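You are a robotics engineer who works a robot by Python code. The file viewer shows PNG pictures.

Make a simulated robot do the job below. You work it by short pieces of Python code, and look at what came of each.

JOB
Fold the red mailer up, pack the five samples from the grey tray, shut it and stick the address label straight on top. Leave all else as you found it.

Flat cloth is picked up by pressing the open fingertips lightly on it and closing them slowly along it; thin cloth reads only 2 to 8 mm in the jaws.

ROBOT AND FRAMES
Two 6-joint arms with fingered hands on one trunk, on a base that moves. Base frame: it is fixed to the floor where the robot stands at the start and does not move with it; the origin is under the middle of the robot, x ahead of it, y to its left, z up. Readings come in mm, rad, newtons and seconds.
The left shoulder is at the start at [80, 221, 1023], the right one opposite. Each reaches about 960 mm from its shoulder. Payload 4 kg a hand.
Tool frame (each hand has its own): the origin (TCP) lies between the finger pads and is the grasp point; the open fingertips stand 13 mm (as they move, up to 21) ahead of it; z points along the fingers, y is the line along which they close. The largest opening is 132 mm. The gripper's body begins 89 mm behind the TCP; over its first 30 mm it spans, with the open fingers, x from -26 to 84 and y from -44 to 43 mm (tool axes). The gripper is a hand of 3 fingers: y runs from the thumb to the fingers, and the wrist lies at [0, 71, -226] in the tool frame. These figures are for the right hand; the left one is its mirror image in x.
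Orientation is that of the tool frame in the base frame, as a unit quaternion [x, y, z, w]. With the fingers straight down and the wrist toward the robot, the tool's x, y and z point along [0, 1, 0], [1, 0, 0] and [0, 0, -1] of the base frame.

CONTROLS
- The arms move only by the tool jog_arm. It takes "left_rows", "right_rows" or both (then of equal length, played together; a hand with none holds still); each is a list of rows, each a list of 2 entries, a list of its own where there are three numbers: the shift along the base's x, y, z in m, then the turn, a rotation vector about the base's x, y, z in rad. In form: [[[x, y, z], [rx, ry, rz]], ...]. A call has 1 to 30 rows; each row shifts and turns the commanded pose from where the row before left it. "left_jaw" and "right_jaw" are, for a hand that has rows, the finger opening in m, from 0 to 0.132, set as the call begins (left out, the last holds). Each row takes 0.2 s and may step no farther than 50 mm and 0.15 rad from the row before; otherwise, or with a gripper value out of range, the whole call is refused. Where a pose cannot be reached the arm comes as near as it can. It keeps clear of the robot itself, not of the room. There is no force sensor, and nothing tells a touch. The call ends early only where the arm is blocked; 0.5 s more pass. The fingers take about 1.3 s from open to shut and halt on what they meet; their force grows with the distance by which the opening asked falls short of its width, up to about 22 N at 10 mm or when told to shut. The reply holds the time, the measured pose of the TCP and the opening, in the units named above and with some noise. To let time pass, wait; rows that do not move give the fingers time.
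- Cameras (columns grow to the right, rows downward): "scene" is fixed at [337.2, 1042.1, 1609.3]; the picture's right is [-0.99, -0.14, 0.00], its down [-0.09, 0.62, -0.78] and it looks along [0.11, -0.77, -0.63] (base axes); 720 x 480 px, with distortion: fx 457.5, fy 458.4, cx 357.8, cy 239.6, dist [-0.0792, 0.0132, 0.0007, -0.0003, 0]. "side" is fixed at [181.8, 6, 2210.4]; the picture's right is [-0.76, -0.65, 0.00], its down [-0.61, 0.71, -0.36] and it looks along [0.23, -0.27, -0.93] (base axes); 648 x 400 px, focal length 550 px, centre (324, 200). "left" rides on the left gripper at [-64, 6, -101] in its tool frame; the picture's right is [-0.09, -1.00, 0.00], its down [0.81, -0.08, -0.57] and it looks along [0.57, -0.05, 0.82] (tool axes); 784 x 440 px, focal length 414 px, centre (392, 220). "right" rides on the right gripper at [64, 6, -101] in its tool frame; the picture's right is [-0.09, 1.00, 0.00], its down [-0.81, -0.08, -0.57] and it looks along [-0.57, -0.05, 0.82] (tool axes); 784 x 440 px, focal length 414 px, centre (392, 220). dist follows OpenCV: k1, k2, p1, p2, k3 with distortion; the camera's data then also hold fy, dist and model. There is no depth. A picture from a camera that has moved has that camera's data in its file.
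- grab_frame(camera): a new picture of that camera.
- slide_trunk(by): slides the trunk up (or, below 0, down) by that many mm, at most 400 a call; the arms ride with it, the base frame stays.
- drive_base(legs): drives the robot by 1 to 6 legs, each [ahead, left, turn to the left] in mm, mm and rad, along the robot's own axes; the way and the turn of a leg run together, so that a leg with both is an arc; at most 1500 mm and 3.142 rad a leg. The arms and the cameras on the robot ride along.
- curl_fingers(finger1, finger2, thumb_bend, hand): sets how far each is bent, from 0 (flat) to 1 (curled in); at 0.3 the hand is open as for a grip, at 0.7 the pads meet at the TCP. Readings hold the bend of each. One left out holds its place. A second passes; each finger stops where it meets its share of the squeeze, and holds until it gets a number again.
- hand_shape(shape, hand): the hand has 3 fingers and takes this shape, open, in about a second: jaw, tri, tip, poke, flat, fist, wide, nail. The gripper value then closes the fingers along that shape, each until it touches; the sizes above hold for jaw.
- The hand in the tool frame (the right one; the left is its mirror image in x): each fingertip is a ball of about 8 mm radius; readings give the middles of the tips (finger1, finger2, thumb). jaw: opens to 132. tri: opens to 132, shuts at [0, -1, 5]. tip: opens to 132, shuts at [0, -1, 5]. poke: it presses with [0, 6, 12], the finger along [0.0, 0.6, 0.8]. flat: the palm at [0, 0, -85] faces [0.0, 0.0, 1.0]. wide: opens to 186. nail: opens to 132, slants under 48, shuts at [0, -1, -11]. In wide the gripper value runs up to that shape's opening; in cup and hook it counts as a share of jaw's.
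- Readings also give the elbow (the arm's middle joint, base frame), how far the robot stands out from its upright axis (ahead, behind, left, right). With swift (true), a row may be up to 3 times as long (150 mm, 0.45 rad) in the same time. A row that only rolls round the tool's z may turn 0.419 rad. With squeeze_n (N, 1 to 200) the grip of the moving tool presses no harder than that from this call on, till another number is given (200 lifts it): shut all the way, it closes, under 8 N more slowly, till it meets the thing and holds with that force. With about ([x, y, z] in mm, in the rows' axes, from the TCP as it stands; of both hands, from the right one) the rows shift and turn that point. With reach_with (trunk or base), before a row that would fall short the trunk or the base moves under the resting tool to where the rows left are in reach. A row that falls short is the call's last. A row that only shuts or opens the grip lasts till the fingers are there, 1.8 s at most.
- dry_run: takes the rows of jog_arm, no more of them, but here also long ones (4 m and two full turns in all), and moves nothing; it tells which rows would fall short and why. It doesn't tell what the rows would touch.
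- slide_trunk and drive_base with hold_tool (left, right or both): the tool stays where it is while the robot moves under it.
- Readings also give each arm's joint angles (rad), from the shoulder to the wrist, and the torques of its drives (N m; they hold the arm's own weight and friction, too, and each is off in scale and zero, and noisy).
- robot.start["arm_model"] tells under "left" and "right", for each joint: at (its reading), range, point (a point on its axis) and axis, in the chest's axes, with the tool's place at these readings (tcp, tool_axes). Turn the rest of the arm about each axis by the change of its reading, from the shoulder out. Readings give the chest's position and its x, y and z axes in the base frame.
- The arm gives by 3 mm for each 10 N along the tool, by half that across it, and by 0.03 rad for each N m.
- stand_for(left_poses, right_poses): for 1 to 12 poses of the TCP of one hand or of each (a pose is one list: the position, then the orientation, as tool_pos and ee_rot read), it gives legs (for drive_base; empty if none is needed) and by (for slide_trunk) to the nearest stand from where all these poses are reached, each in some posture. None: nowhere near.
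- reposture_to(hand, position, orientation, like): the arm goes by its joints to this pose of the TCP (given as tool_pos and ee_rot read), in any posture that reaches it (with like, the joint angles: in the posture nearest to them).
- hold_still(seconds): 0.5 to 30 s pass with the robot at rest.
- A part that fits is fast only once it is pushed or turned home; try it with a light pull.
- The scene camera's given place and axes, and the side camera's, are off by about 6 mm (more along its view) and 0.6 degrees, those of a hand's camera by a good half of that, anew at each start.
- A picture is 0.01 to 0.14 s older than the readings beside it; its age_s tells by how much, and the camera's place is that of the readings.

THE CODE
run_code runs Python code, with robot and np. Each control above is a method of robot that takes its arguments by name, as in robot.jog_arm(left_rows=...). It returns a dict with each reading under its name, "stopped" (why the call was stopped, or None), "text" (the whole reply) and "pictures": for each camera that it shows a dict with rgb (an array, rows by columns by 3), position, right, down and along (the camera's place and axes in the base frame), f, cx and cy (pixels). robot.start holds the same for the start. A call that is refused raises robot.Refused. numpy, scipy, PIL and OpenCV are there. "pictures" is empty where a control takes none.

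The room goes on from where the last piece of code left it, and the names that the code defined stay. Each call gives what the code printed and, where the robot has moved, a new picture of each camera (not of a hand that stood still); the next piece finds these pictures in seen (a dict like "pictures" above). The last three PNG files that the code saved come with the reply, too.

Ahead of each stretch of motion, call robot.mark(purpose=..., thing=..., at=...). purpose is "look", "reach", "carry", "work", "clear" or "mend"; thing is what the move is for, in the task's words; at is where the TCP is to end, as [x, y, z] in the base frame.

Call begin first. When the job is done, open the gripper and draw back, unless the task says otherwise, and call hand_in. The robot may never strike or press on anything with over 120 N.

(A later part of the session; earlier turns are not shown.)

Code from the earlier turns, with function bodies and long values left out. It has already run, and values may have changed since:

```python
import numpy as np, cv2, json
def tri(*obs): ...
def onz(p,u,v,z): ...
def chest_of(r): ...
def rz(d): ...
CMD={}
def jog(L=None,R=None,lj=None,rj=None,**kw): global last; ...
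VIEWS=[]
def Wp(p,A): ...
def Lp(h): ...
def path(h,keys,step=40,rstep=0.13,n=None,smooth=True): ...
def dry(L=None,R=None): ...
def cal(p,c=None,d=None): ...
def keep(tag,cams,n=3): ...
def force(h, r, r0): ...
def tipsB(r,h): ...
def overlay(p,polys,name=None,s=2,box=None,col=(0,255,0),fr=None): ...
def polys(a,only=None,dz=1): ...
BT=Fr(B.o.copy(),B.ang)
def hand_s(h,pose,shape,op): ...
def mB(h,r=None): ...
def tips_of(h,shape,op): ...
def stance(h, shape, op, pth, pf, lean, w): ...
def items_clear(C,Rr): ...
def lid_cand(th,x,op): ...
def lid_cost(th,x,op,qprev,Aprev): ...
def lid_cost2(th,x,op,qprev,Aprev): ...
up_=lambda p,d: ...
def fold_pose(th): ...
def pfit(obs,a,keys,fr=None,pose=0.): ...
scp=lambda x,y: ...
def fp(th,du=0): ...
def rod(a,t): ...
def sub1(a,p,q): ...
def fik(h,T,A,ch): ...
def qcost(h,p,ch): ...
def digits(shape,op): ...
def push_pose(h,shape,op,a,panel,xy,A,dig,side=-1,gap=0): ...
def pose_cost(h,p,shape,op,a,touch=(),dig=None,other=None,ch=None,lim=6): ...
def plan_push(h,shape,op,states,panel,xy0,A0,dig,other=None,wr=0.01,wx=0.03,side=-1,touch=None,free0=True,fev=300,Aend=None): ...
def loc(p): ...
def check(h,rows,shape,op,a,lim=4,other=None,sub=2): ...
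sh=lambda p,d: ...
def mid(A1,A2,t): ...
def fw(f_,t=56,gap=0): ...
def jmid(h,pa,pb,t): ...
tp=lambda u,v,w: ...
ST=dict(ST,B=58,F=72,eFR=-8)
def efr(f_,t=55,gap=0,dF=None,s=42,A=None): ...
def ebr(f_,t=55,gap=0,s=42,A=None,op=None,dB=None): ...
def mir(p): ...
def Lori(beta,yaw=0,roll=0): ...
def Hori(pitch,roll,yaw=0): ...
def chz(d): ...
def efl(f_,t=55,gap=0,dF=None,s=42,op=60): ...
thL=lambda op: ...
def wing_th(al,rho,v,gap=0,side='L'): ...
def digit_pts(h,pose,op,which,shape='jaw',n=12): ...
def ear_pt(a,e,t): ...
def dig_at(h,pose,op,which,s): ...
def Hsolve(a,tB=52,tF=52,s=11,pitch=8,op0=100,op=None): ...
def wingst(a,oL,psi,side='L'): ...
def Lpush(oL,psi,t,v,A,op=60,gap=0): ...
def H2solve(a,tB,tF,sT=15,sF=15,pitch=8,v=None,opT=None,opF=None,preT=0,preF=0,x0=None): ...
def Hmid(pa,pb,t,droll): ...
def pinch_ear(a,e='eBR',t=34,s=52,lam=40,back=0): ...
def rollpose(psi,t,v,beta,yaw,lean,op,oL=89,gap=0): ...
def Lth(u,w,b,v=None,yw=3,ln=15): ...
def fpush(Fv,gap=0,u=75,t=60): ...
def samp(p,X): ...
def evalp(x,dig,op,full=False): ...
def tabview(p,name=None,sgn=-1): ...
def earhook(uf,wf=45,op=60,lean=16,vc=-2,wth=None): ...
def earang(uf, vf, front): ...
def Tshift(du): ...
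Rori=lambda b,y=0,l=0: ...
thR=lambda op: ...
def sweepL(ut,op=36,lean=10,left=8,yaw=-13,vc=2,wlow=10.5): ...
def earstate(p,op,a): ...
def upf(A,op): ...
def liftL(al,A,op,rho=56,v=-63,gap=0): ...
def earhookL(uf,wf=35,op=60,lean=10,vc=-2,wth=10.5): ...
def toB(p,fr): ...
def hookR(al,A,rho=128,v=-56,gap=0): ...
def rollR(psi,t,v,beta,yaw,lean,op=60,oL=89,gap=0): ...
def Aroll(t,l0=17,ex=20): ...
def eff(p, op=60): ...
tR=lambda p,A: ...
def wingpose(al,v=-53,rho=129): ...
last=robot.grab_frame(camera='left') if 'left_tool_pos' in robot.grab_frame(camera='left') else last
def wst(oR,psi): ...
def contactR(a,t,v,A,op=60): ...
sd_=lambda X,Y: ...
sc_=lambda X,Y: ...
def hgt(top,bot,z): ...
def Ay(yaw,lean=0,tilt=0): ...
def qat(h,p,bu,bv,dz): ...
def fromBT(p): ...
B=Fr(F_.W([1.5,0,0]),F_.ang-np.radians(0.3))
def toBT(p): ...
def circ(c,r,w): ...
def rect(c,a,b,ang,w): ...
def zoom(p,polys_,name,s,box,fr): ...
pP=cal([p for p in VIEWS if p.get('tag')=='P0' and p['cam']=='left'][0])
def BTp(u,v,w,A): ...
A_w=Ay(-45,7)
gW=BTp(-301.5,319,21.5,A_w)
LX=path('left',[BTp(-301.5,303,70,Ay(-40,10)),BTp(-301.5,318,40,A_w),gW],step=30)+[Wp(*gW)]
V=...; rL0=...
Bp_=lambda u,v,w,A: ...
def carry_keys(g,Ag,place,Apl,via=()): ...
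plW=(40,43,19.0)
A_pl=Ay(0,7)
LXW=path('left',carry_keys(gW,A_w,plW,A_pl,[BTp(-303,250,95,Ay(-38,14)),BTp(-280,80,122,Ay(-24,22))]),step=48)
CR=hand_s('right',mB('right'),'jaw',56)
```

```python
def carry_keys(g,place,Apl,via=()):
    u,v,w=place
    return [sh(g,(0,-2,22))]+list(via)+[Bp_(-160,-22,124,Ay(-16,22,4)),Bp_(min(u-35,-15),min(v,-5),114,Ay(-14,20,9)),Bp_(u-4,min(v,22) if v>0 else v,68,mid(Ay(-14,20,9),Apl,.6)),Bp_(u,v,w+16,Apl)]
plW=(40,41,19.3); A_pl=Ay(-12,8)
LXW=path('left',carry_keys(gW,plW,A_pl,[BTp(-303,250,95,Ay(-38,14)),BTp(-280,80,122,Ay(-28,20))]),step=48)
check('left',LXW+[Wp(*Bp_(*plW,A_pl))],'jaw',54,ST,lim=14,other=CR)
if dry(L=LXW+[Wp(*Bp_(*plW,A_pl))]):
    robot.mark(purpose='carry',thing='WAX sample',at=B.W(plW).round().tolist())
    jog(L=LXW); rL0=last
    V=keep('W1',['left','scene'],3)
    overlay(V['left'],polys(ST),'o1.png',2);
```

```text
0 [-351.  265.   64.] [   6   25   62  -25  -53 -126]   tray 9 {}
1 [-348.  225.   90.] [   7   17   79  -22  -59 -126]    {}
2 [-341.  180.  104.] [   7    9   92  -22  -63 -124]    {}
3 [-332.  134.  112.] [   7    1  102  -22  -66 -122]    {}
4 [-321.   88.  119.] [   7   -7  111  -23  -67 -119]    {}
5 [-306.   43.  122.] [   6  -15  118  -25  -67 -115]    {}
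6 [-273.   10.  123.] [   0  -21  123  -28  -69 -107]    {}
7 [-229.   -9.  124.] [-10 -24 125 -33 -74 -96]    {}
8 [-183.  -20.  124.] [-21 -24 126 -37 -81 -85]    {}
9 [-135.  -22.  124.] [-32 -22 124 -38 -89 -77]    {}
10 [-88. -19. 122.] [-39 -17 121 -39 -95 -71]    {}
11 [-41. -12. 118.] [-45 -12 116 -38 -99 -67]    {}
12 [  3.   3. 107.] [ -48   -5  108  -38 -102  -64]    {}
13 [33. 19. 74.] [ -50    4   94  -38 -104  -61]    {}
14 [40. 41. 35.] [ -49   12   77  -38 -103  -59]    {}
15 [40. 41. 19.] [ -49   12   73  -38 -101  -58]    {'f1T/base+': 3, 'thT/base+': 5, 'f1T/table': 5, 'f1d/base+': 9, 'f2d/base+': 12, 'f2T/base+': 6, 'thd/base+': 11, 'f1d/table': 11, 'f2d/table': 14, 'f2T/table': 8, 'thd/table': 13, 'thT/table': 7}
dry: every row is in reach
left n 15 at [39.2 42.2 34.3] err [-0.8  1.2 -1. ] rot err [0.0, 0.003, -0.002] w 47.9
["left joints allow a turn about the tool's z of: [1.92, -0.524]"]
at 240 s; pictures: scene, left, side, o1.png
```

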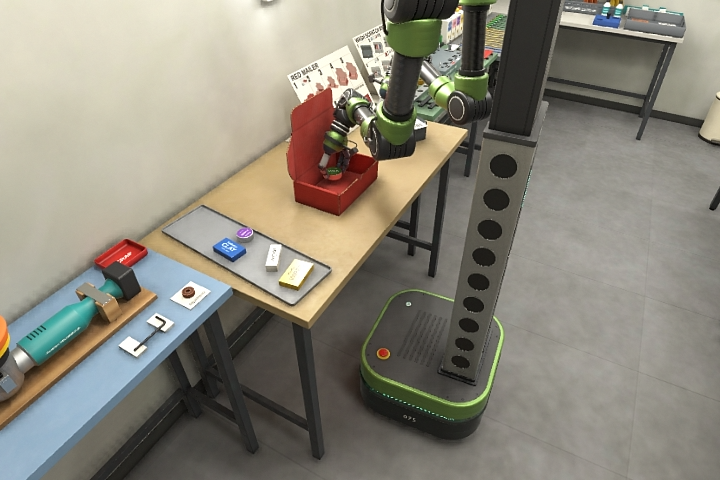

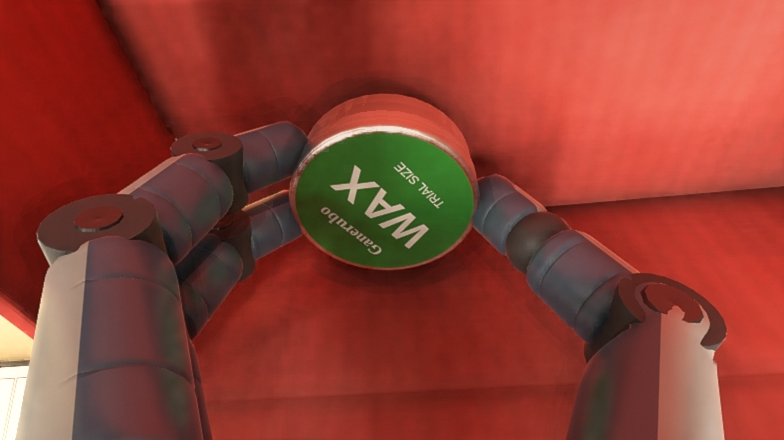

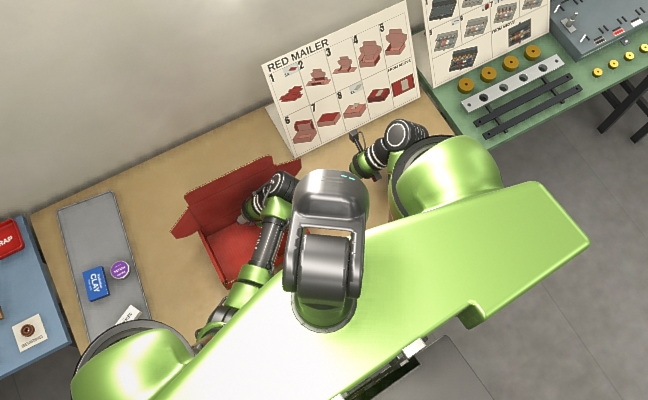

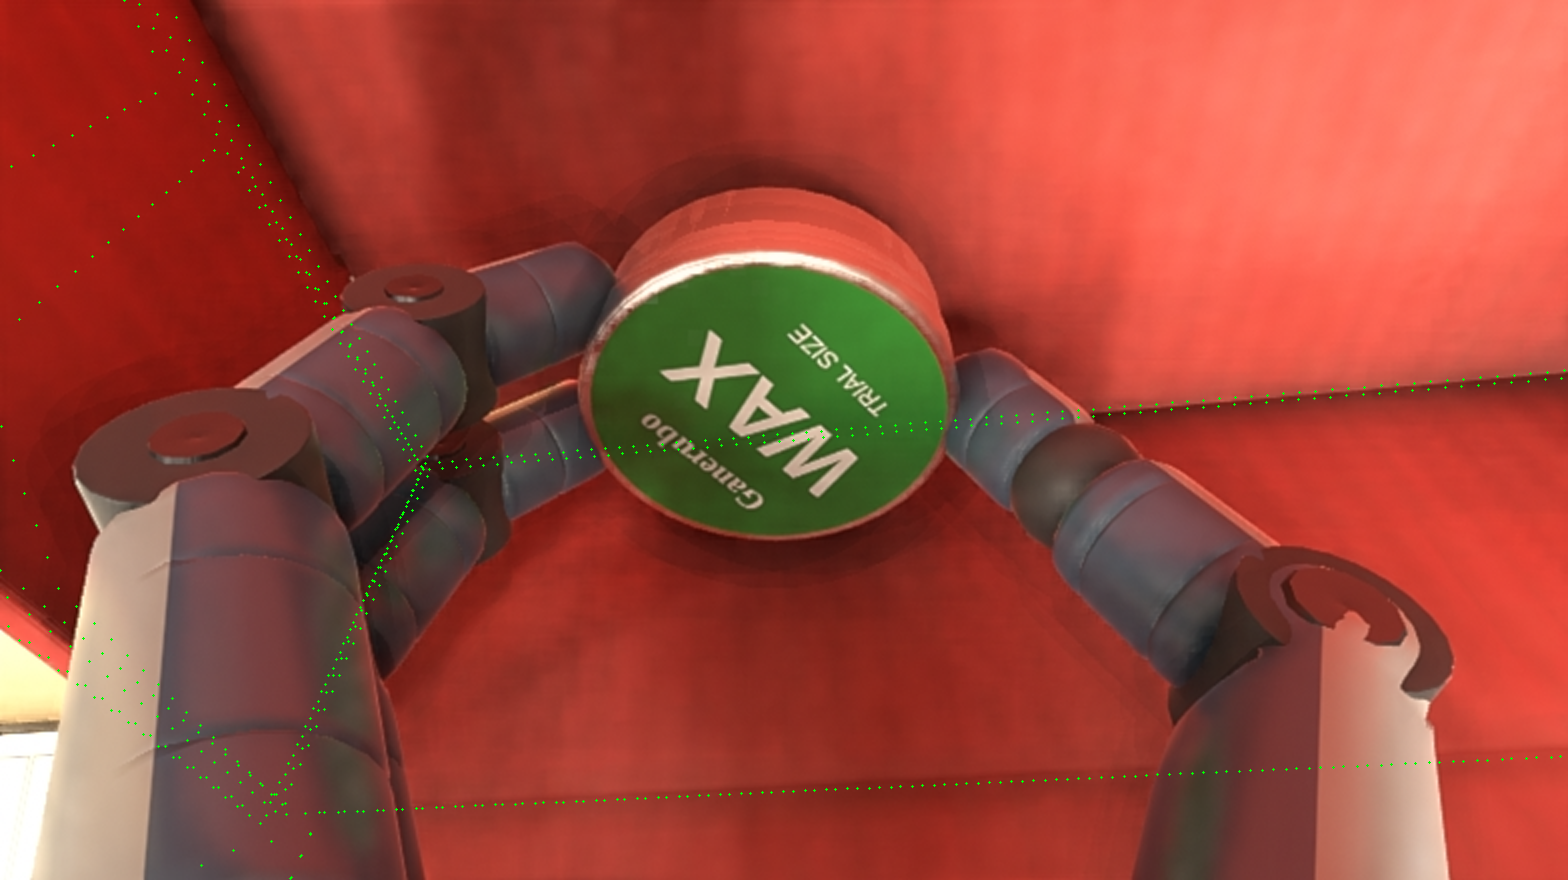

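```python
getv=lambda tag,cam:cal([p for p in VIEWS if p.get('tag')==tag and p['cam']==cam][0])
X,e=tri((getv('W0','left'),333,300),(getv('P2','left'),357,222)); print('rim',BT.L(X).round(1),e)
pP=getv('P0','left')
for px in ((484,0),(474,80),(466,160)): print(BT.L(onz(pP,*px,800.4+9)).round(1))
jog(L=[Wp(*Bp_(40,42.5,26,A_pl)),Wp(*Bp_(40,43,19.5,A_pl))]); print(force('left',last,rL0))
A_p=Ay(-55,9); gP=BTp(-316.3,131.4,22,A_p)
def back_keys(pl,Apl):
    u,v,w=pl
    return [Bp_(u,v-1,w+22,Apl),Bp_(u-6,min(v,20) if v>0 else v,76,mid(Ay(-14,20,9),Apl,.5)),Bp_(min(u-45,-25),min(v,-5),110,Ay(-16,20,9)),Bp_(-165,-20,118,Ay(-24,20,4))]
LX=[CMD['left']]+path('left',back_keys((40,43,19.5),A_pl)+[BTp(-290,70,100,Ay(-45,14)),BTp(-316.3,129,52,A_p)],step=48)
check('left',LX,'jaw',62,ST,lim=8,other=CR)
if dry(L=LX):
    robot.mark(purpose='reach',thing='POLISH sample',at=Wp(*gP)[0].round().tolist())
    jog(L=LX,lj=60)
    V=keep('Pl0',['left','scene','side'],3)
    zoom(V['left'],[circ((-316.3,131.4),23.5,23),rect((-385,135),49,79.6,-11.6,20)],'o1.png',2,None,BT)
```

```text
rim [-241.4  353.1    9.4] [0.4, 0.4]
[-295.3   45.7    9. ]
[-287.4   82.8    9. ]
[-277.4  135.     9. ]
left n 2 at [39.4 44.2 18.3] err [-0.6  1.2 -1.2] rot err [0.001, 0.001, -0.0] w 47.9
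["left joints allow a turn about the tool's z of: [1.92, -0.698]"]
[-1.3  0.5 -3.7]
0 [40. 43. 20.] [ -49   13   73  -38 -101  -58]    {'f1T/base+': 3, 'f2T/base+': 7, 'thT/base+': 6, 'f1T/table': 5, 'thT/table': 8}
1 [40. 33. 58.] [ -50    9   85  -38 -104  -61]    {}
2 [23. 15. 88.] [ -49    1   99  -38 -103  -63]    {}
3 [-14.  -1. 107.] [-46  -7 111 -37 -99 -67]    {}
4 [-56. -13. 113.] [-42 -14 117 -37 -94 -72]    {}
5 [-100.  -19.  116.] [-35 -18 121 -36 -89 -79]    {}
6 [-145.  -20.  118.] [-27 -22 124 -35 -82 -87]    {}
7 [-189.  -18.  117.] [-16 -23 125 -31 -75 -98]    {}
8 [-232.   -8.  115.] [  -5  -22  124  -26  -69 -112]    {}
9 [-274.    6.  110.] [   4  -19  121  -20  -65 -125]    {}
10 [-312.   28.  102.] [  10  -14  115  -14  -62 -137]    {}
11 [-334.   61.   83.] [  12   -8  107  -11  -59 -146]    {}
12 [-348.   90.   52.] [  13   -2   96   -9  -54 -152]   tray -2 {}
dry: every row is in reach
left n 13 at [-349.1   90.2   51.6] err [-1.1 -0.1 -0.4] rot err [-0.002, -0.002, 0.002] w 60.3
["left joints allow a turn about the tool's z of: [0.175, -1.92]"]
at 246 s; pictures: scene, left, side, o1.png
```

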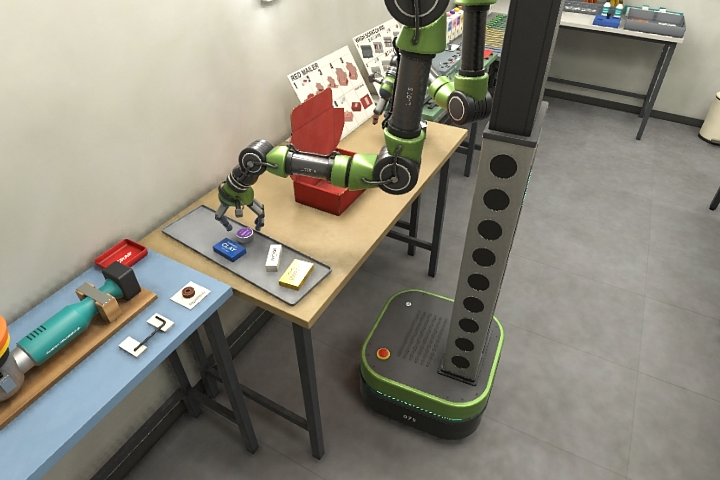

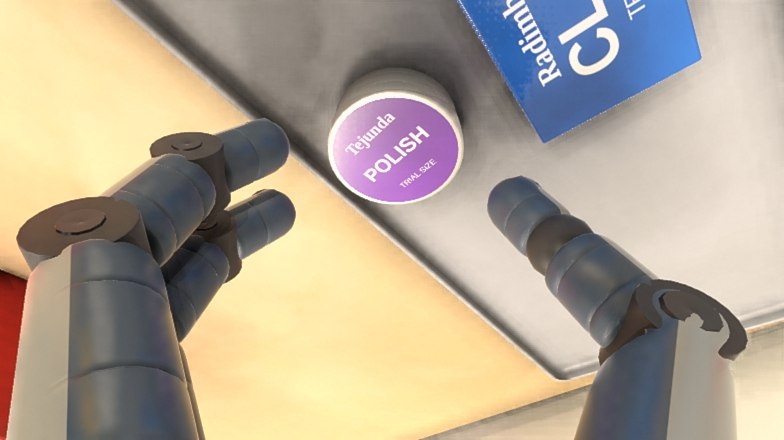

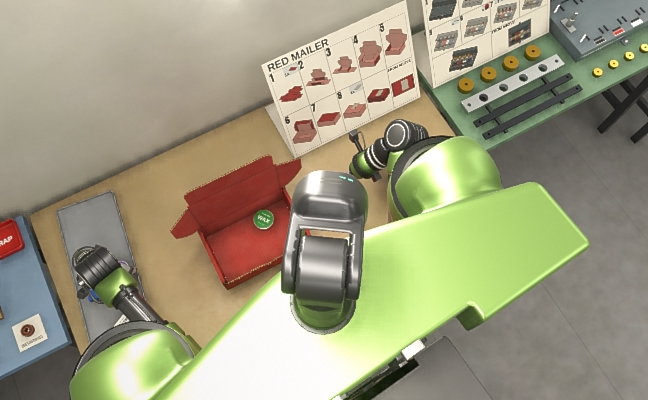

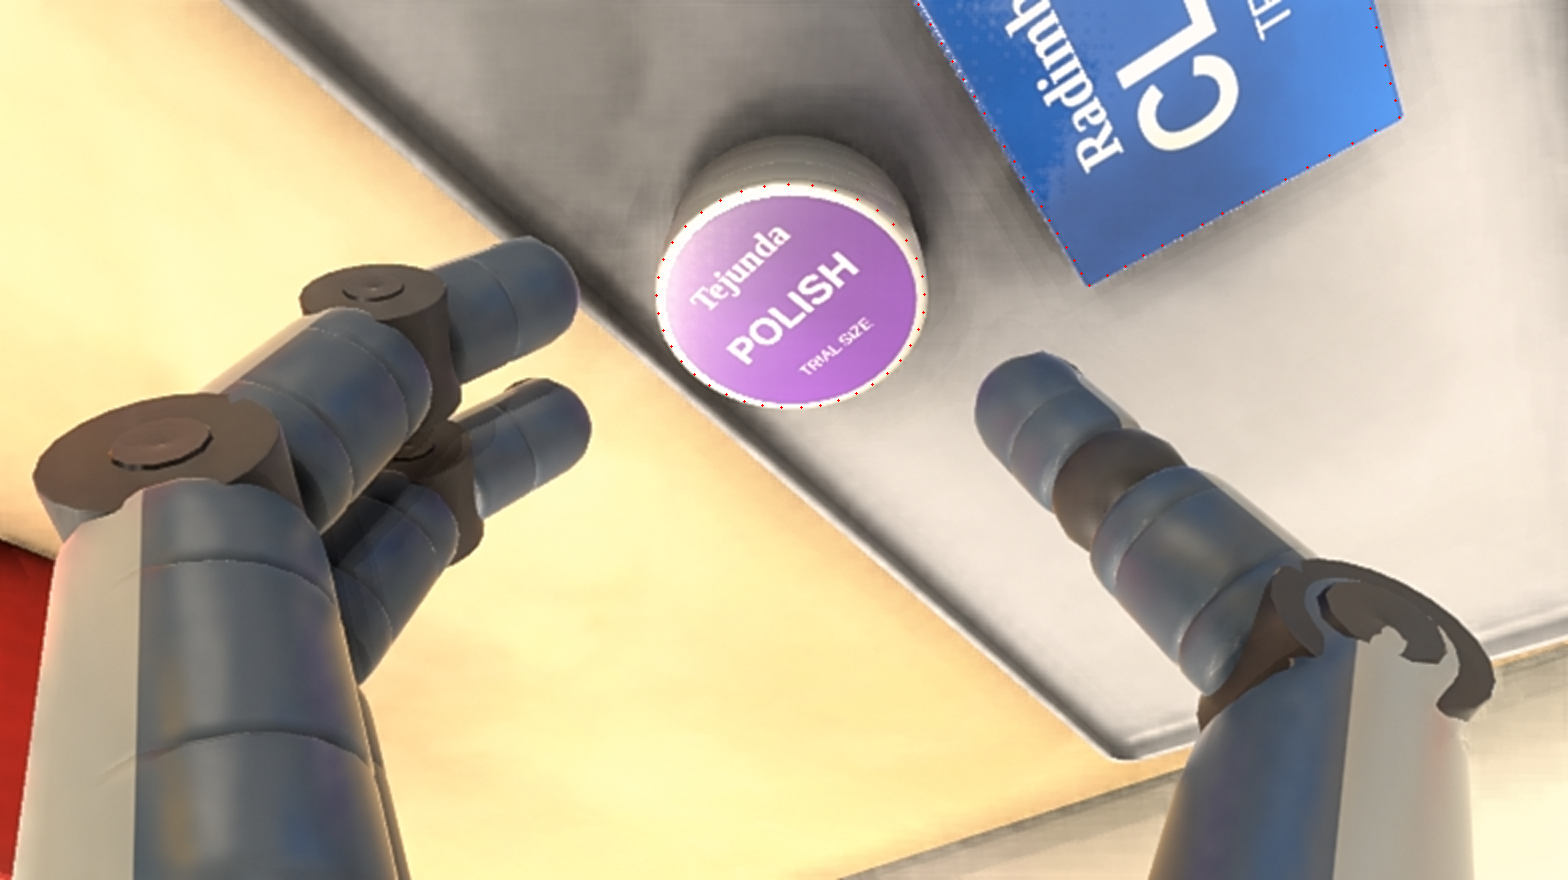

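```python
gP=BTp(-316,131.4,22.6,A_p)
jog(L=[Wp(*sh(gP,(0,0,14))),Wp(*gP)],lj=55); rL0=last
jog(lj=0); print(last['left_fingertips'],force('left',last,rL0))
plP=(-40,45,20.4); A_pl=Ay(-10,9)
def carry_keys(g,place,Apl,via=()):
    u,v,w=place
    return [sh(g,(0,-2,24))]+list(via)+[Bp_(-185,-18,122,Ay(-22,20,4)),Bp_(min(u-35,-15),min(v,-5),116,Ay(-14,19,6)),Bp_(u-2,min(v,22) if v>0 else v,72,mid(Ay(-14,19,6),Apl,.6)),Bp_(u,v,w+16,Apl)]
LX=path('left',carry_keys(gP,plP,A_pl,[BTp(-290,55,108,Ay(-42,15))]),step=48)
check('left',LX+[Wp(*Bp_(*plP,A_pl))],'jaw',46,ST,lim=12,other=CR)
if 36<last['left_gripper_width']<48 and dry(L=LX+[Wp(*Bp_(*plP,A_pl))]):
    robot.mark(purpose='carry',thing='POLISH sample',at=B.W(plP).round().tolist())
    jog(L=LX); rL0=last
    V=keep('Pl1',['left'],3)
    overlay(V['left'],polys(ST)+[circ((39.4,44.2),27.5,20.2)],'o1.png',2);
```

```text
left n 2 at [-348.7   95.5   23.1] err [-0.8  2.8  0.5] rot err [-0.001, -0.005, 0.002] w 54.9
["left joints allow a turn about the tool's z of: [0.175, -2.094]"]
left n 1 at [-348.3   93.9   20.8] err [-0.4  1.2 -1.8] rot err [-0.002, -0.002, 0.002] w 41.5
["left joints allow a turn about the tool's z of: [0.175, -2.094]"]
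[[-11.6, 28.1, 4.3], [12.4, 27.1, 4.9], [-0.8, -28.3, 3.3]] [ 0.6 -1.3  4.9]
0 [-345.   83.   62.] [  13   -4  100  -10  -56 -149]   tray 7 {}
1 [-331.   52.   90.] [  12  -10  110  -12  -60 -143]    {}
2 [-313.   16.  109.] [  11  -16  118  -15  -62 -135]    {}
3 [-276.   -5.  116.] [   4  -21  123  -21  -65 -122]    {}
4 [-233.  -14.  120.] [  -6  -23  125  -27  -71 -108]    {}
5 [-189.  -18.  122.] [-17 -24 125 -33 -78 -94]    {}
6 [-145.  -17.  121.] [-28 -21 123 -36 -86 -84]    {}
7 [-101.  -11.  119.] [-36 -16 120 -38 -94 -76]    {}
8 [-61.   2. 108.] [ -41   -9  113  -39 -100  -70]    {}
9 [-42.  21.  73.] [ -42   -3  100  -40 -101  -67]    {}
10 [-40.  45.  36.] [ -41    4   87  -40 -100  -65]    {'thm/sL-': 11, 'thm/iL-': 10}
11 [-40.  45.  20.] [-41   4  83 -40 -98 -63]    {'f1T/base+': 4, 'thm/sL+': 11, 'thm/iL-': 9, 'f1d/base+': 9, 'f2T/base+': 8, 'thT/base+': 7, 'thp/iL-': 12, 'f1d/table': 11, 'f1T/table': 6, 'f2T/table': 10, 'thT/table': 9}
dry: every row is in reach
left n 11 at [-39.3  45.4  37.5] err [0.7 0.4 1.1] rot err [-0.007, 0.0, 0.002] w 41.2
["left joints allow a turn about the tool's z of: [1.745, -0.524]"]
at 251 s; pictures: scene, left, side, o1.png
```

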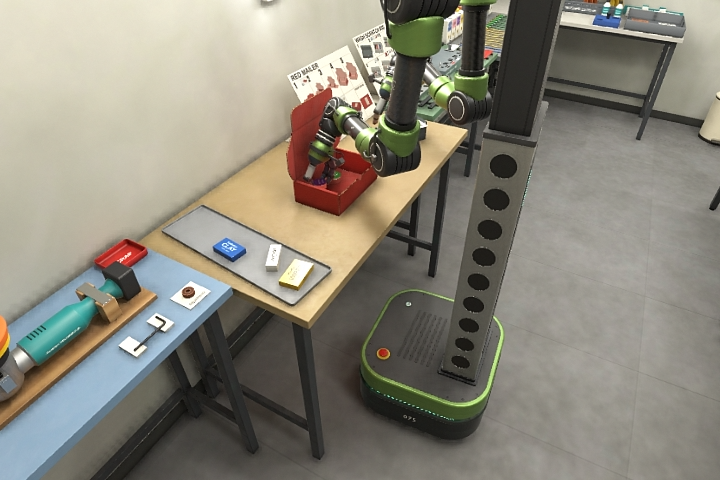

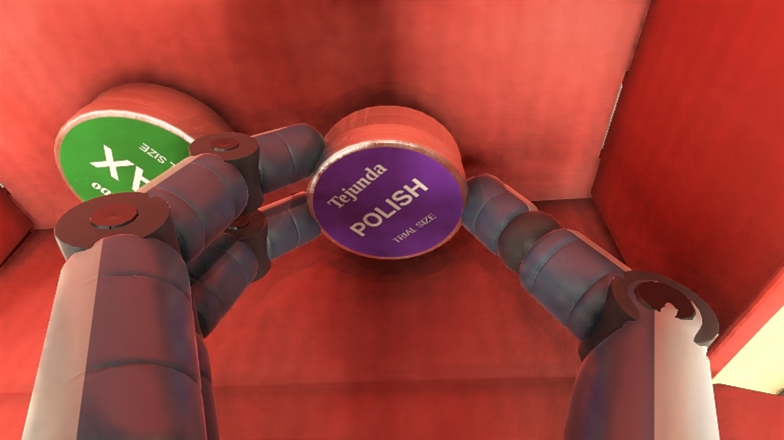

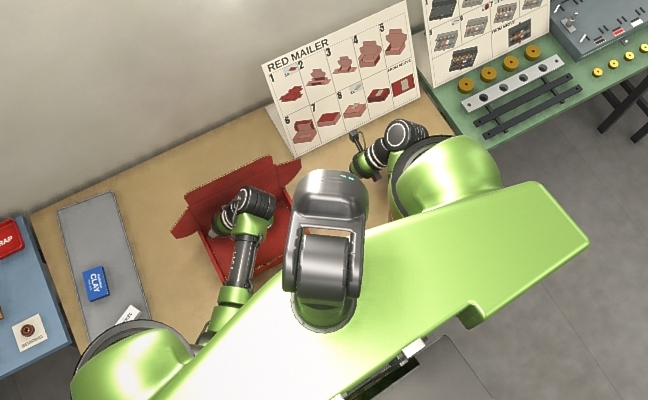

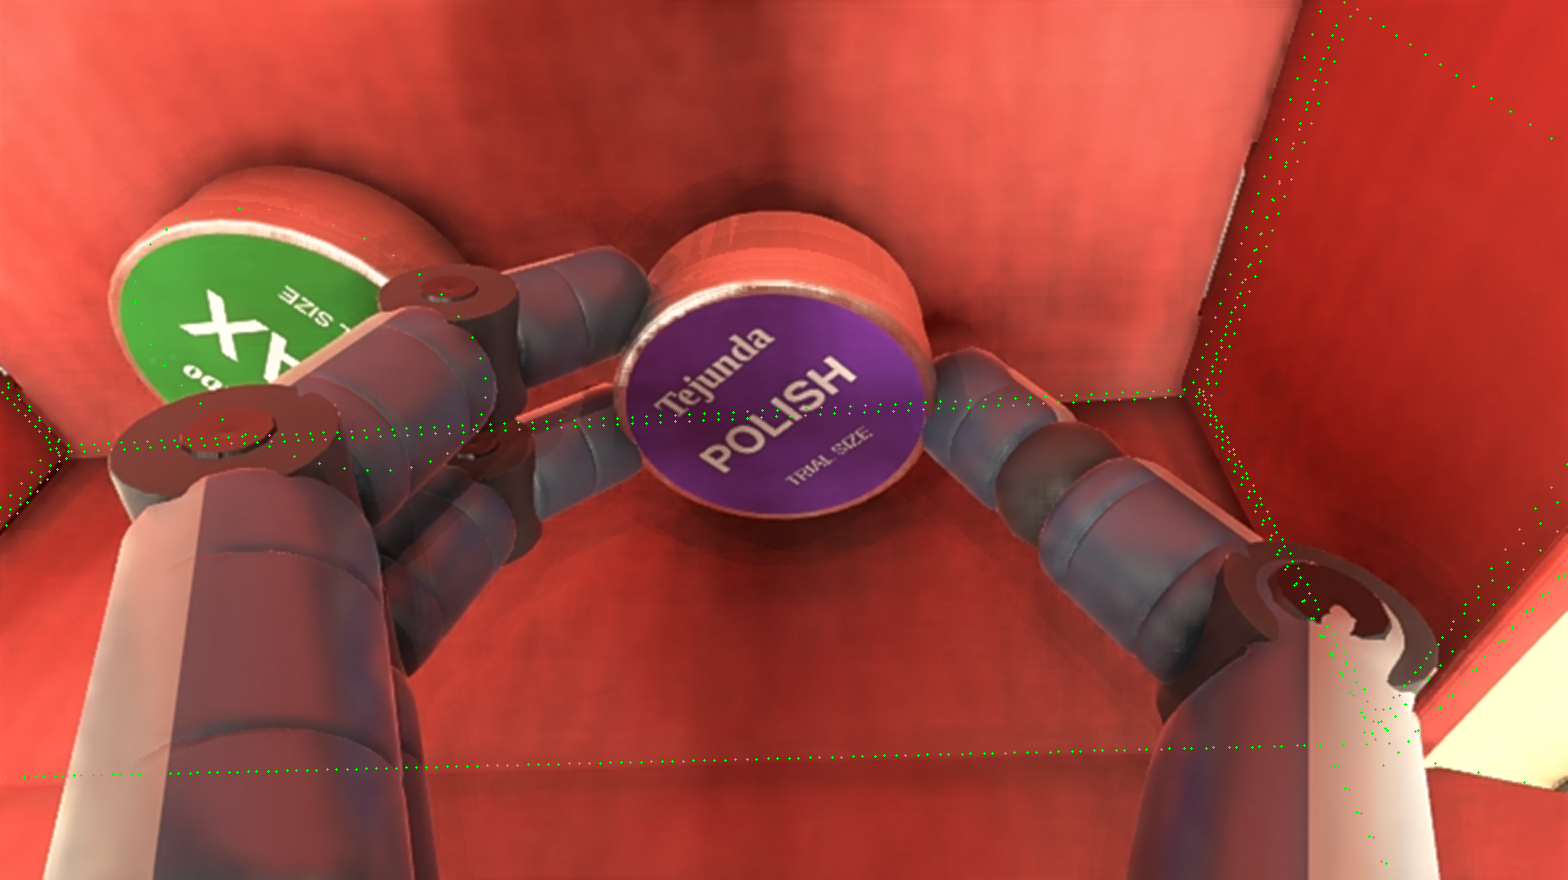

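```python
jog(L=[Wp(*Bp_(-40,45,25,A_pl)),Wp(*Bp_(-40,45,18.4,A_pl))]); print(force('left',last,rL0))
A_i=Ay(4,3); gI=BTp(-391.8,-82.6,20,A_i)
LX=[CMD['left']]+path('left',[Bp_(-40,44,42,A_pl),Bp_(-42,22,80,Ay(-10,14,3)),Bp_(-75,0,112,Ay(-8,17,4)),Bp_(-170,-45,118,Ay(-3,15,2)),BTp(-340,-78,95,Ay(2,8)),BTp(-391.8,-82.6,55,A_i)],step=48)
check('left',LX,'jaw',70,ST,lim=8,other=CR)
if dry(L=LX):
    robot.mark(purpose='reach',thing='WIPES sample',at=Wp(*gI)[0].round().tolist())
    jog(L=LX[:4],lj=53); jog(L=LX[4:],lj=102)
    V=keep('I0',['left','scene','side'],3)
    zoom(V['left'],[rect((-391.8,-82.6),90.6,54,4,19),rect((-391.8,-82.6),90.6,54,4,5),rect((-364.2,2.4),86.5,30.4,24,25.6)],'o1.png',2,None,BT)
```

```text
left n 2 at [-38.8  45.6  19.9] err [1.2 0.6 1.5] rot err [-0.003, -0.001, 0.002] w 41.4
["left joints allow a turn about the tool's z of: [1.745, -0.698]"]
[-0.1  0.  -4.8]
0 [-40.  45.  18.] [-41   5  83 -40 -98 -64]    {'f1d/base+': 8, 'f1T/base+': 2, 'f2T/base+': 6, 'thT/base+': 5, 'thp/iL-': 7, 'thm/iL-': 4, 'f1T/table': 4, 'f2T/table': 8, 'thT/table': 7}
1 [-40.  35.  61.] [ -41    1   94  -40 -102  -66]    {'thm/sL-': 5, 'thm/iL-': 5}
2 [-52.  14.  97.] [ -42   -5  106  -40 -104  -67]    {}
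3 [-87.  -6. 114.] [ -39  -10  114  -41 -104  -68]    {}
4 [-127.  -26.  117.] [ -35  -15  119  -41 -104  -70]    {}
5 [-167.  -44.  118.] [ -30  -19  123  -41 -102  -73]    {}
6 [-209.  -61.  117.] [-22 -23 125 -41 -99 -77]    {}
7 [-250.  -77.  113.] [-13 -26 126 -40 -95 -82]    {}
8 [-291.  -94.  108.] [ -3 -27 127 -39 -90 -89]    {}
9 [-332. -110.  100.] [  8 -28 126 -38 -85 -95]    {}
10 [-372. -124.   86.] [  18  -26  122  -37  -80 -102]    {}
11 [-403. -127.   55.] [  24  -22  115  -37  -77 -106]   tray 1 {}
dry: left hand would fall short: row 11, 12 (row 11: the arm would meet the robot's body; short by 14.0 mm and 0.017 rad; another posture of the arm reaches the last pose; with reach_with the robot looks for a place from which the rows are in reach)
left fingertips at the last pose, as now bent (base frame): [[607.0, 199.0, 849.0], [631.0, 195.0, 850.0], [631.0, 252.0, 852.0]]
at 252 s; pictures: scene, left, side
```

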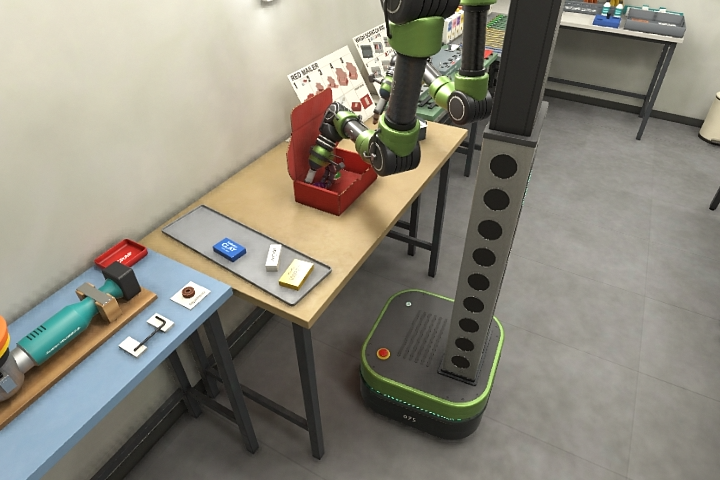

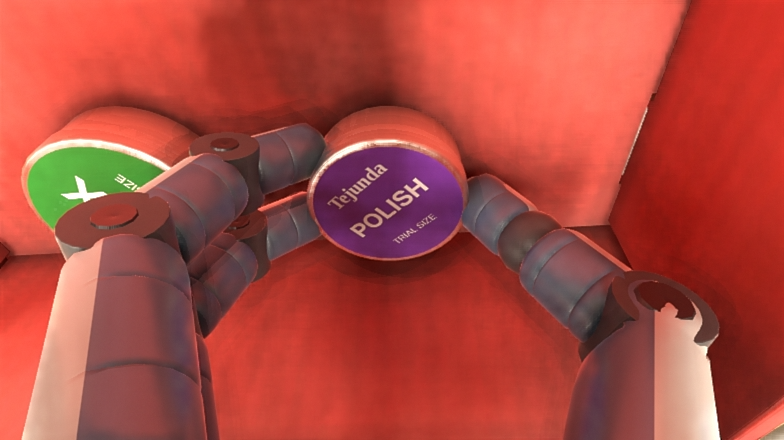

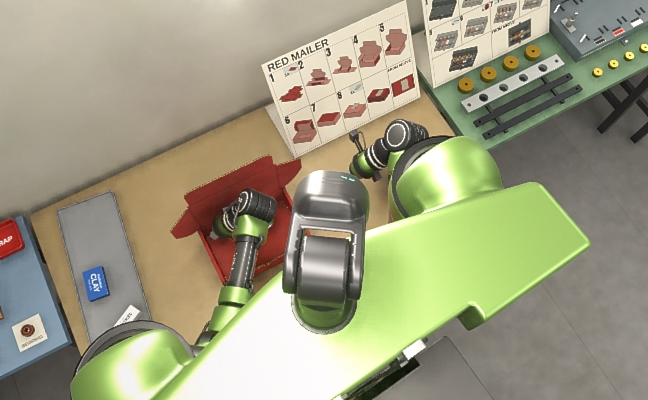

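```python
A_c=Ay(-11.6,5); gC=BTp(-385,135,20.6,A_c)
LX=[CMD['left']]+path('left',[Bp_(-40,44,42,A_pl),Bp_(-42,22,80,Ay(-10,14,3)),Bp_(-75,-3,112,Ay(-10,18,4)),Bp_(-185,-18,118,Ay(-10,18,2)),BTp(-335,55,100,Ay(-12,11)),BTp(-385,133,50,A_c)],step=48)
check('left',LX,'jaw',56,ST,lim=8,other=CR)
if dry(L=LX+[Wp(*gC)]):
    robot.mark(purpose='reach',thing='CLAY sample',at=Wp(*gC)[0].round().tolist())
    jog(L=LX[:3],lj=53); jog(L=LX[3:],lj=60)
    V=keep('C0',['left','scene','side'],3)
    zoom(V['left'],[rect((-385,135),49,79.6,-11.6,20),rect((-385,135),49,79.6,-11.6,5)],'o1.png',2,None,BT)
```

```text
0 [-40.  45.  18.] [-41   5  83 -40 -98 -64]    {'f1d/base+': 7, 'f1T/base+': 2, 'f2T/base+': 6, 'thT/base+': 5, 'thm/iL-': 7, 'f1T/table': 4, 'f2T/table': 8, 'thT/table': 7}
1 [-40.  34.  63.] [ -42    1   95  -40 -102  -66]    {'thm/iL-': 8}
2 [-54.   9. 100.] [ -42   -6  108  -40 -103  -67]    {}
3 [-94.  -8. 114.] [ -39  -13  116  -41 -101  -70]    {}
4 [-141.  -15.  117.] [-32 -17 120 -41 -96 -75]    {}
5 [-188.  -18.  118.] [-23 -20 122 -40 -90 -81]    {}
6 [-236.  -17.  116.] [-13 -20 123 -38 -86 -89]    {}
7 [-283.  -12.  112.] [ -3 -18 121 -36 -82 -97]    {}
8 [-329.   -1.  107.] [   6  -15  117  -34  -79 -104]    {}
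9 [-368.   22.   97.] [  11   -9  110  -34  -78 -109]    {}
10 [-397.   54.   76.] [  13   -2  100  -34  -76 -110]    {}
11 [-417.   88.   50.] [  13    6   87  -35  -73 -109]   tray -3 {}
dry: every row is in reach
left n 3 at [-53.9  10.   99.2] err [ 0.2  0.9 -0.7] rot err [-0.004, -0.004, 0.0] w 53.6
["left joints allow a turn about the tool's z of: [1.745, -0.349]"]
left n 9 at [-417.8   89.4   49.1] err [-1.1  1.6 -0.9] rot err [-0.001, 0.001, 0.002] w 59.8
["left joints allow a turn about the tool's z of: [0.873, -1.222]"]
at 258 s; pictures: scene, left, side, o1.png
```

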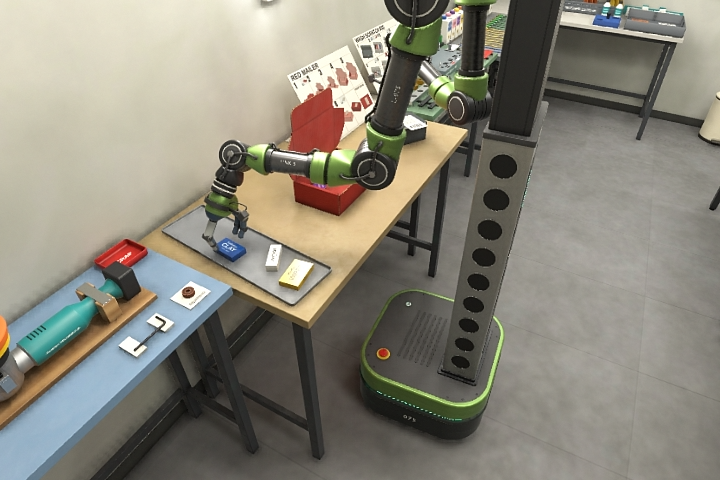

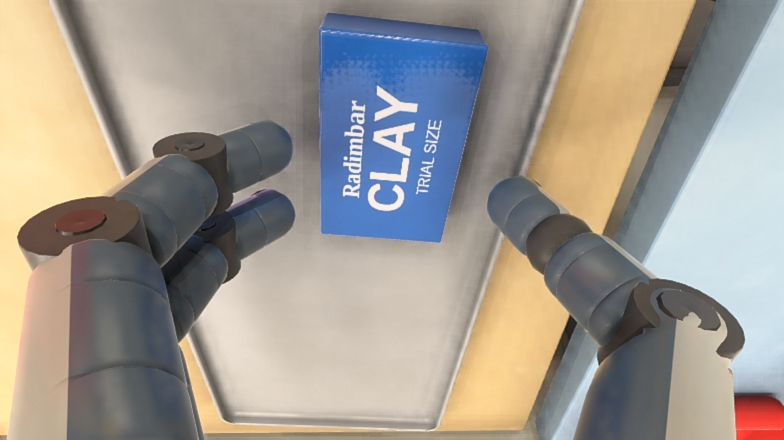

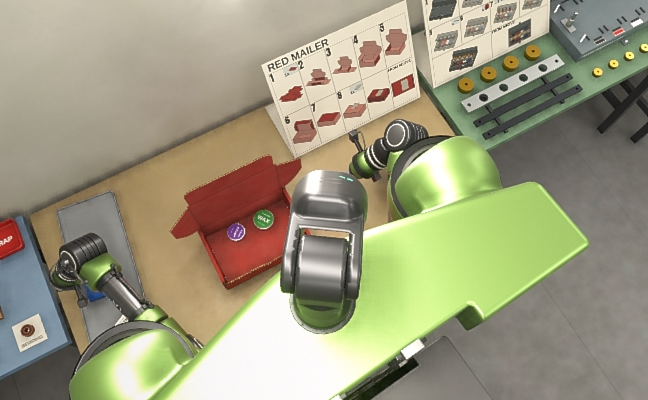

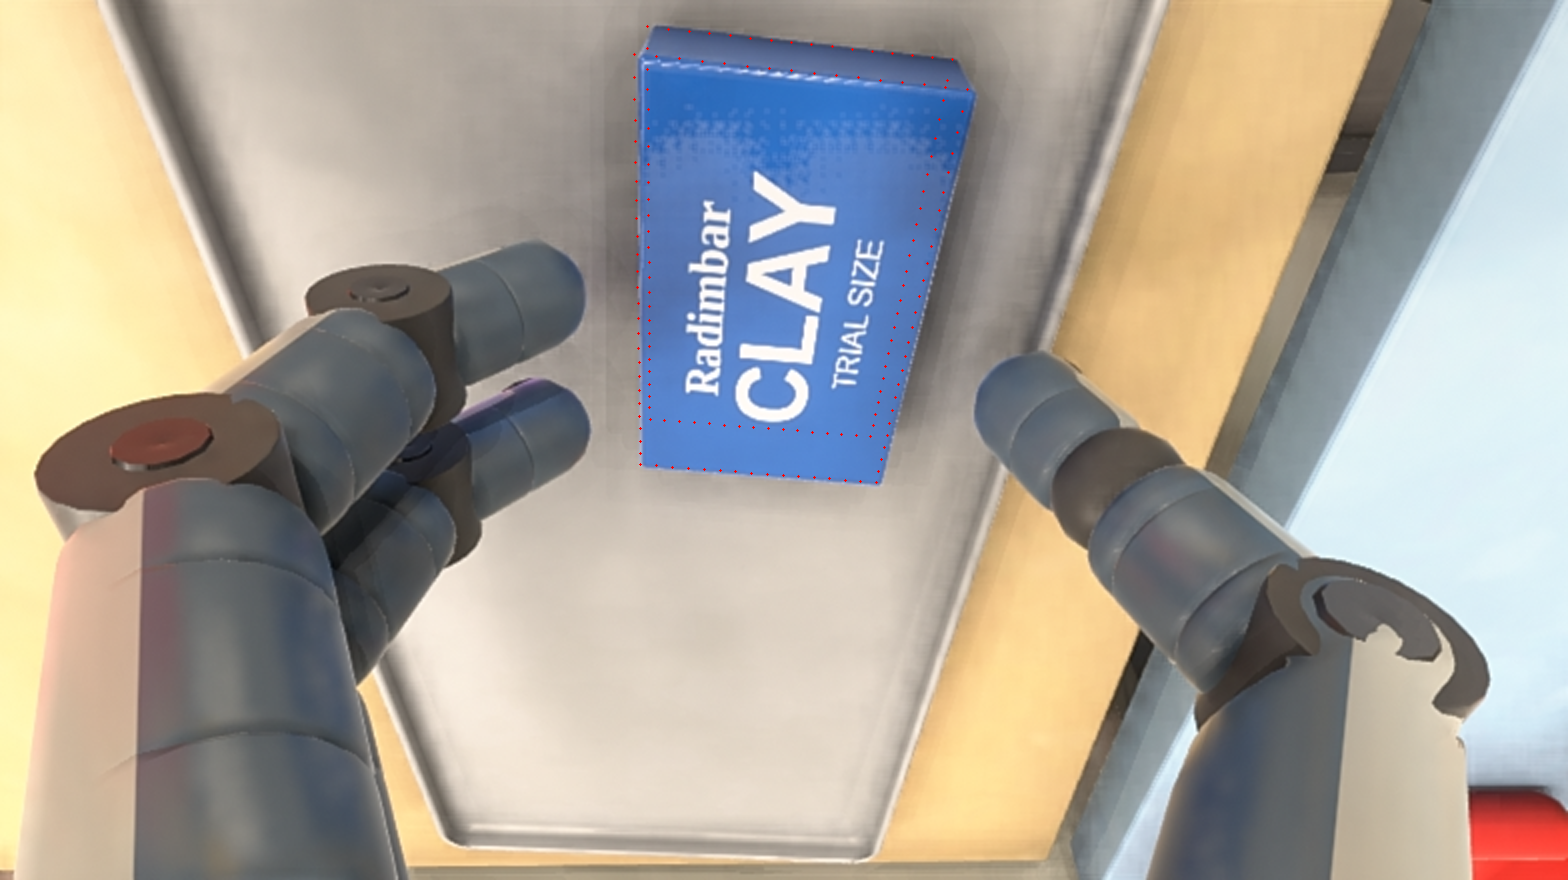

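```python
gC=BTp(-385,134.5,20.4,A_c)
jog(L=[Wp(*sh(gC,(0,-1,13))),Wp(*gC)]); rL0=last
jog(lj=0); print(last['left_fingertips'],force('left',last,rL0)); wg=mB('left')[0][2]
plC=(0,-27,wg-2.6); A_pl=Ay(-4,6,2)
keys=[sh(gC,(2,-4,26)),BTp(-330,55,108,Ay(-14,12)),Bp_(-185,-18,124,Ay(-16,17,4)),Bp_(-50,-18,120,Ay(-12,16,9)),Bp_(-3,-22,70,Ay(-7,11,7)),Bp_(0,-27,plC[2]+16,Ay(-4,7,3))]
LX=path('left',keys,step=48)
check('left',LX+[Wp(*Bp_(*plC,A_pl))],'jaw',46,ST,lim=12,other=CR)
if 38<last['left_gripper_width']<50 and dry(L=LX+[Wp(*Bp_(*plC,A_pl))]):
    robot.mark(purpose='carry',thing='CLAY sample',at=B.W(plC).round().tolist())
    jog(L=LX); rL0=last
    V=keep('C1',['left'],3)
    overlay(V['left'],polys(ST)+[circ((39.4,44.2),27.5,20.2),rect((0,-27),49,79.6,-4,2.2)],'o1.png',2);
```

```text
left n 2 at [-417.3   90.8   19.7] err [-0.4  1.5 -0.7] rot err [-0.001, 0.001, 0.002] w 59.8
["left joints allow a turn about the tool's z of: [0.873, -1.745]"]
left n 1 at [-418.3   91.7   20.2] err [-1.4  2.4 -0.2] rot err [-0.001, -0.001, 0.002] w 46.4
["left joints allow a turn about the tool's z of: [0.873, -1.745]"]
[[-12.1, 30.6, 4.8], [12.2, 31.1, 5.0], [0.5, -29.9, 2.9]] [-0.5  0.5 -0.2]
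0 [-408.   75.   63.] [  13    2   94  -34  -74 -110]   tray 8 {}
1 [-384.   45.   90.] [  12   -5  106  -33  -76 -111]    {}
2 [-354.   15.  108.] [   9  -12  115  -33  -77 -109]    {}
3 [-311.   -3.  116.] [   4  -17  121  -32  -79 -106]    {}
4 [-265.  -11.  121.] [  -5  -19  123  -33  -82 -100]    {}
5 [-218.  -15.  123.] [-14 -20 125 -35 -85 -94]    {}
6 [-171.  -19.  124.] [-23 -20 124 -36 -89 -87]    {}
7 [-123.  -19.  123.] [-32 -17 122 -37 -96 -80]    {}
8 [-76. -18. 122.] [ -39  -13  119  -36 -101  -73]    {}
9 [-31. -19. 112.] [ -45   -8  113  -36 -106  -67]    {}
10 [ -4. -21.  74.] [ -49   -3  103  -34 -108  -59]    {}
11 [  0. -27.  34.] [ -50    1   91  -34 -110  -54]    {}
12 [  0. -27.  18.] [ -50    2   87  -33 -109  -53]    {'f1T/base+': 3, 'thT/base+': 3, 'f1d/base+': 8, 'f2d/base+': 11, 'f2T/base+': 5, 'thd/base+': 8, 'f1d/table': 10, 'f1T/table': 5, 'f2T/table': 7, 'thd/table': 10, 'thT/table': 5}
dry: every row is in reach
left n 12 at [  1.  -26.8  34.4] err [1.  0.2 0.8] rot err [0.003, -0.002, 0.003] w 46.1
["left joints allow a turn about the tool's z of: [1.92, -0.175]"]
at 264 s; pictures: scene, left, side, o1.png
```

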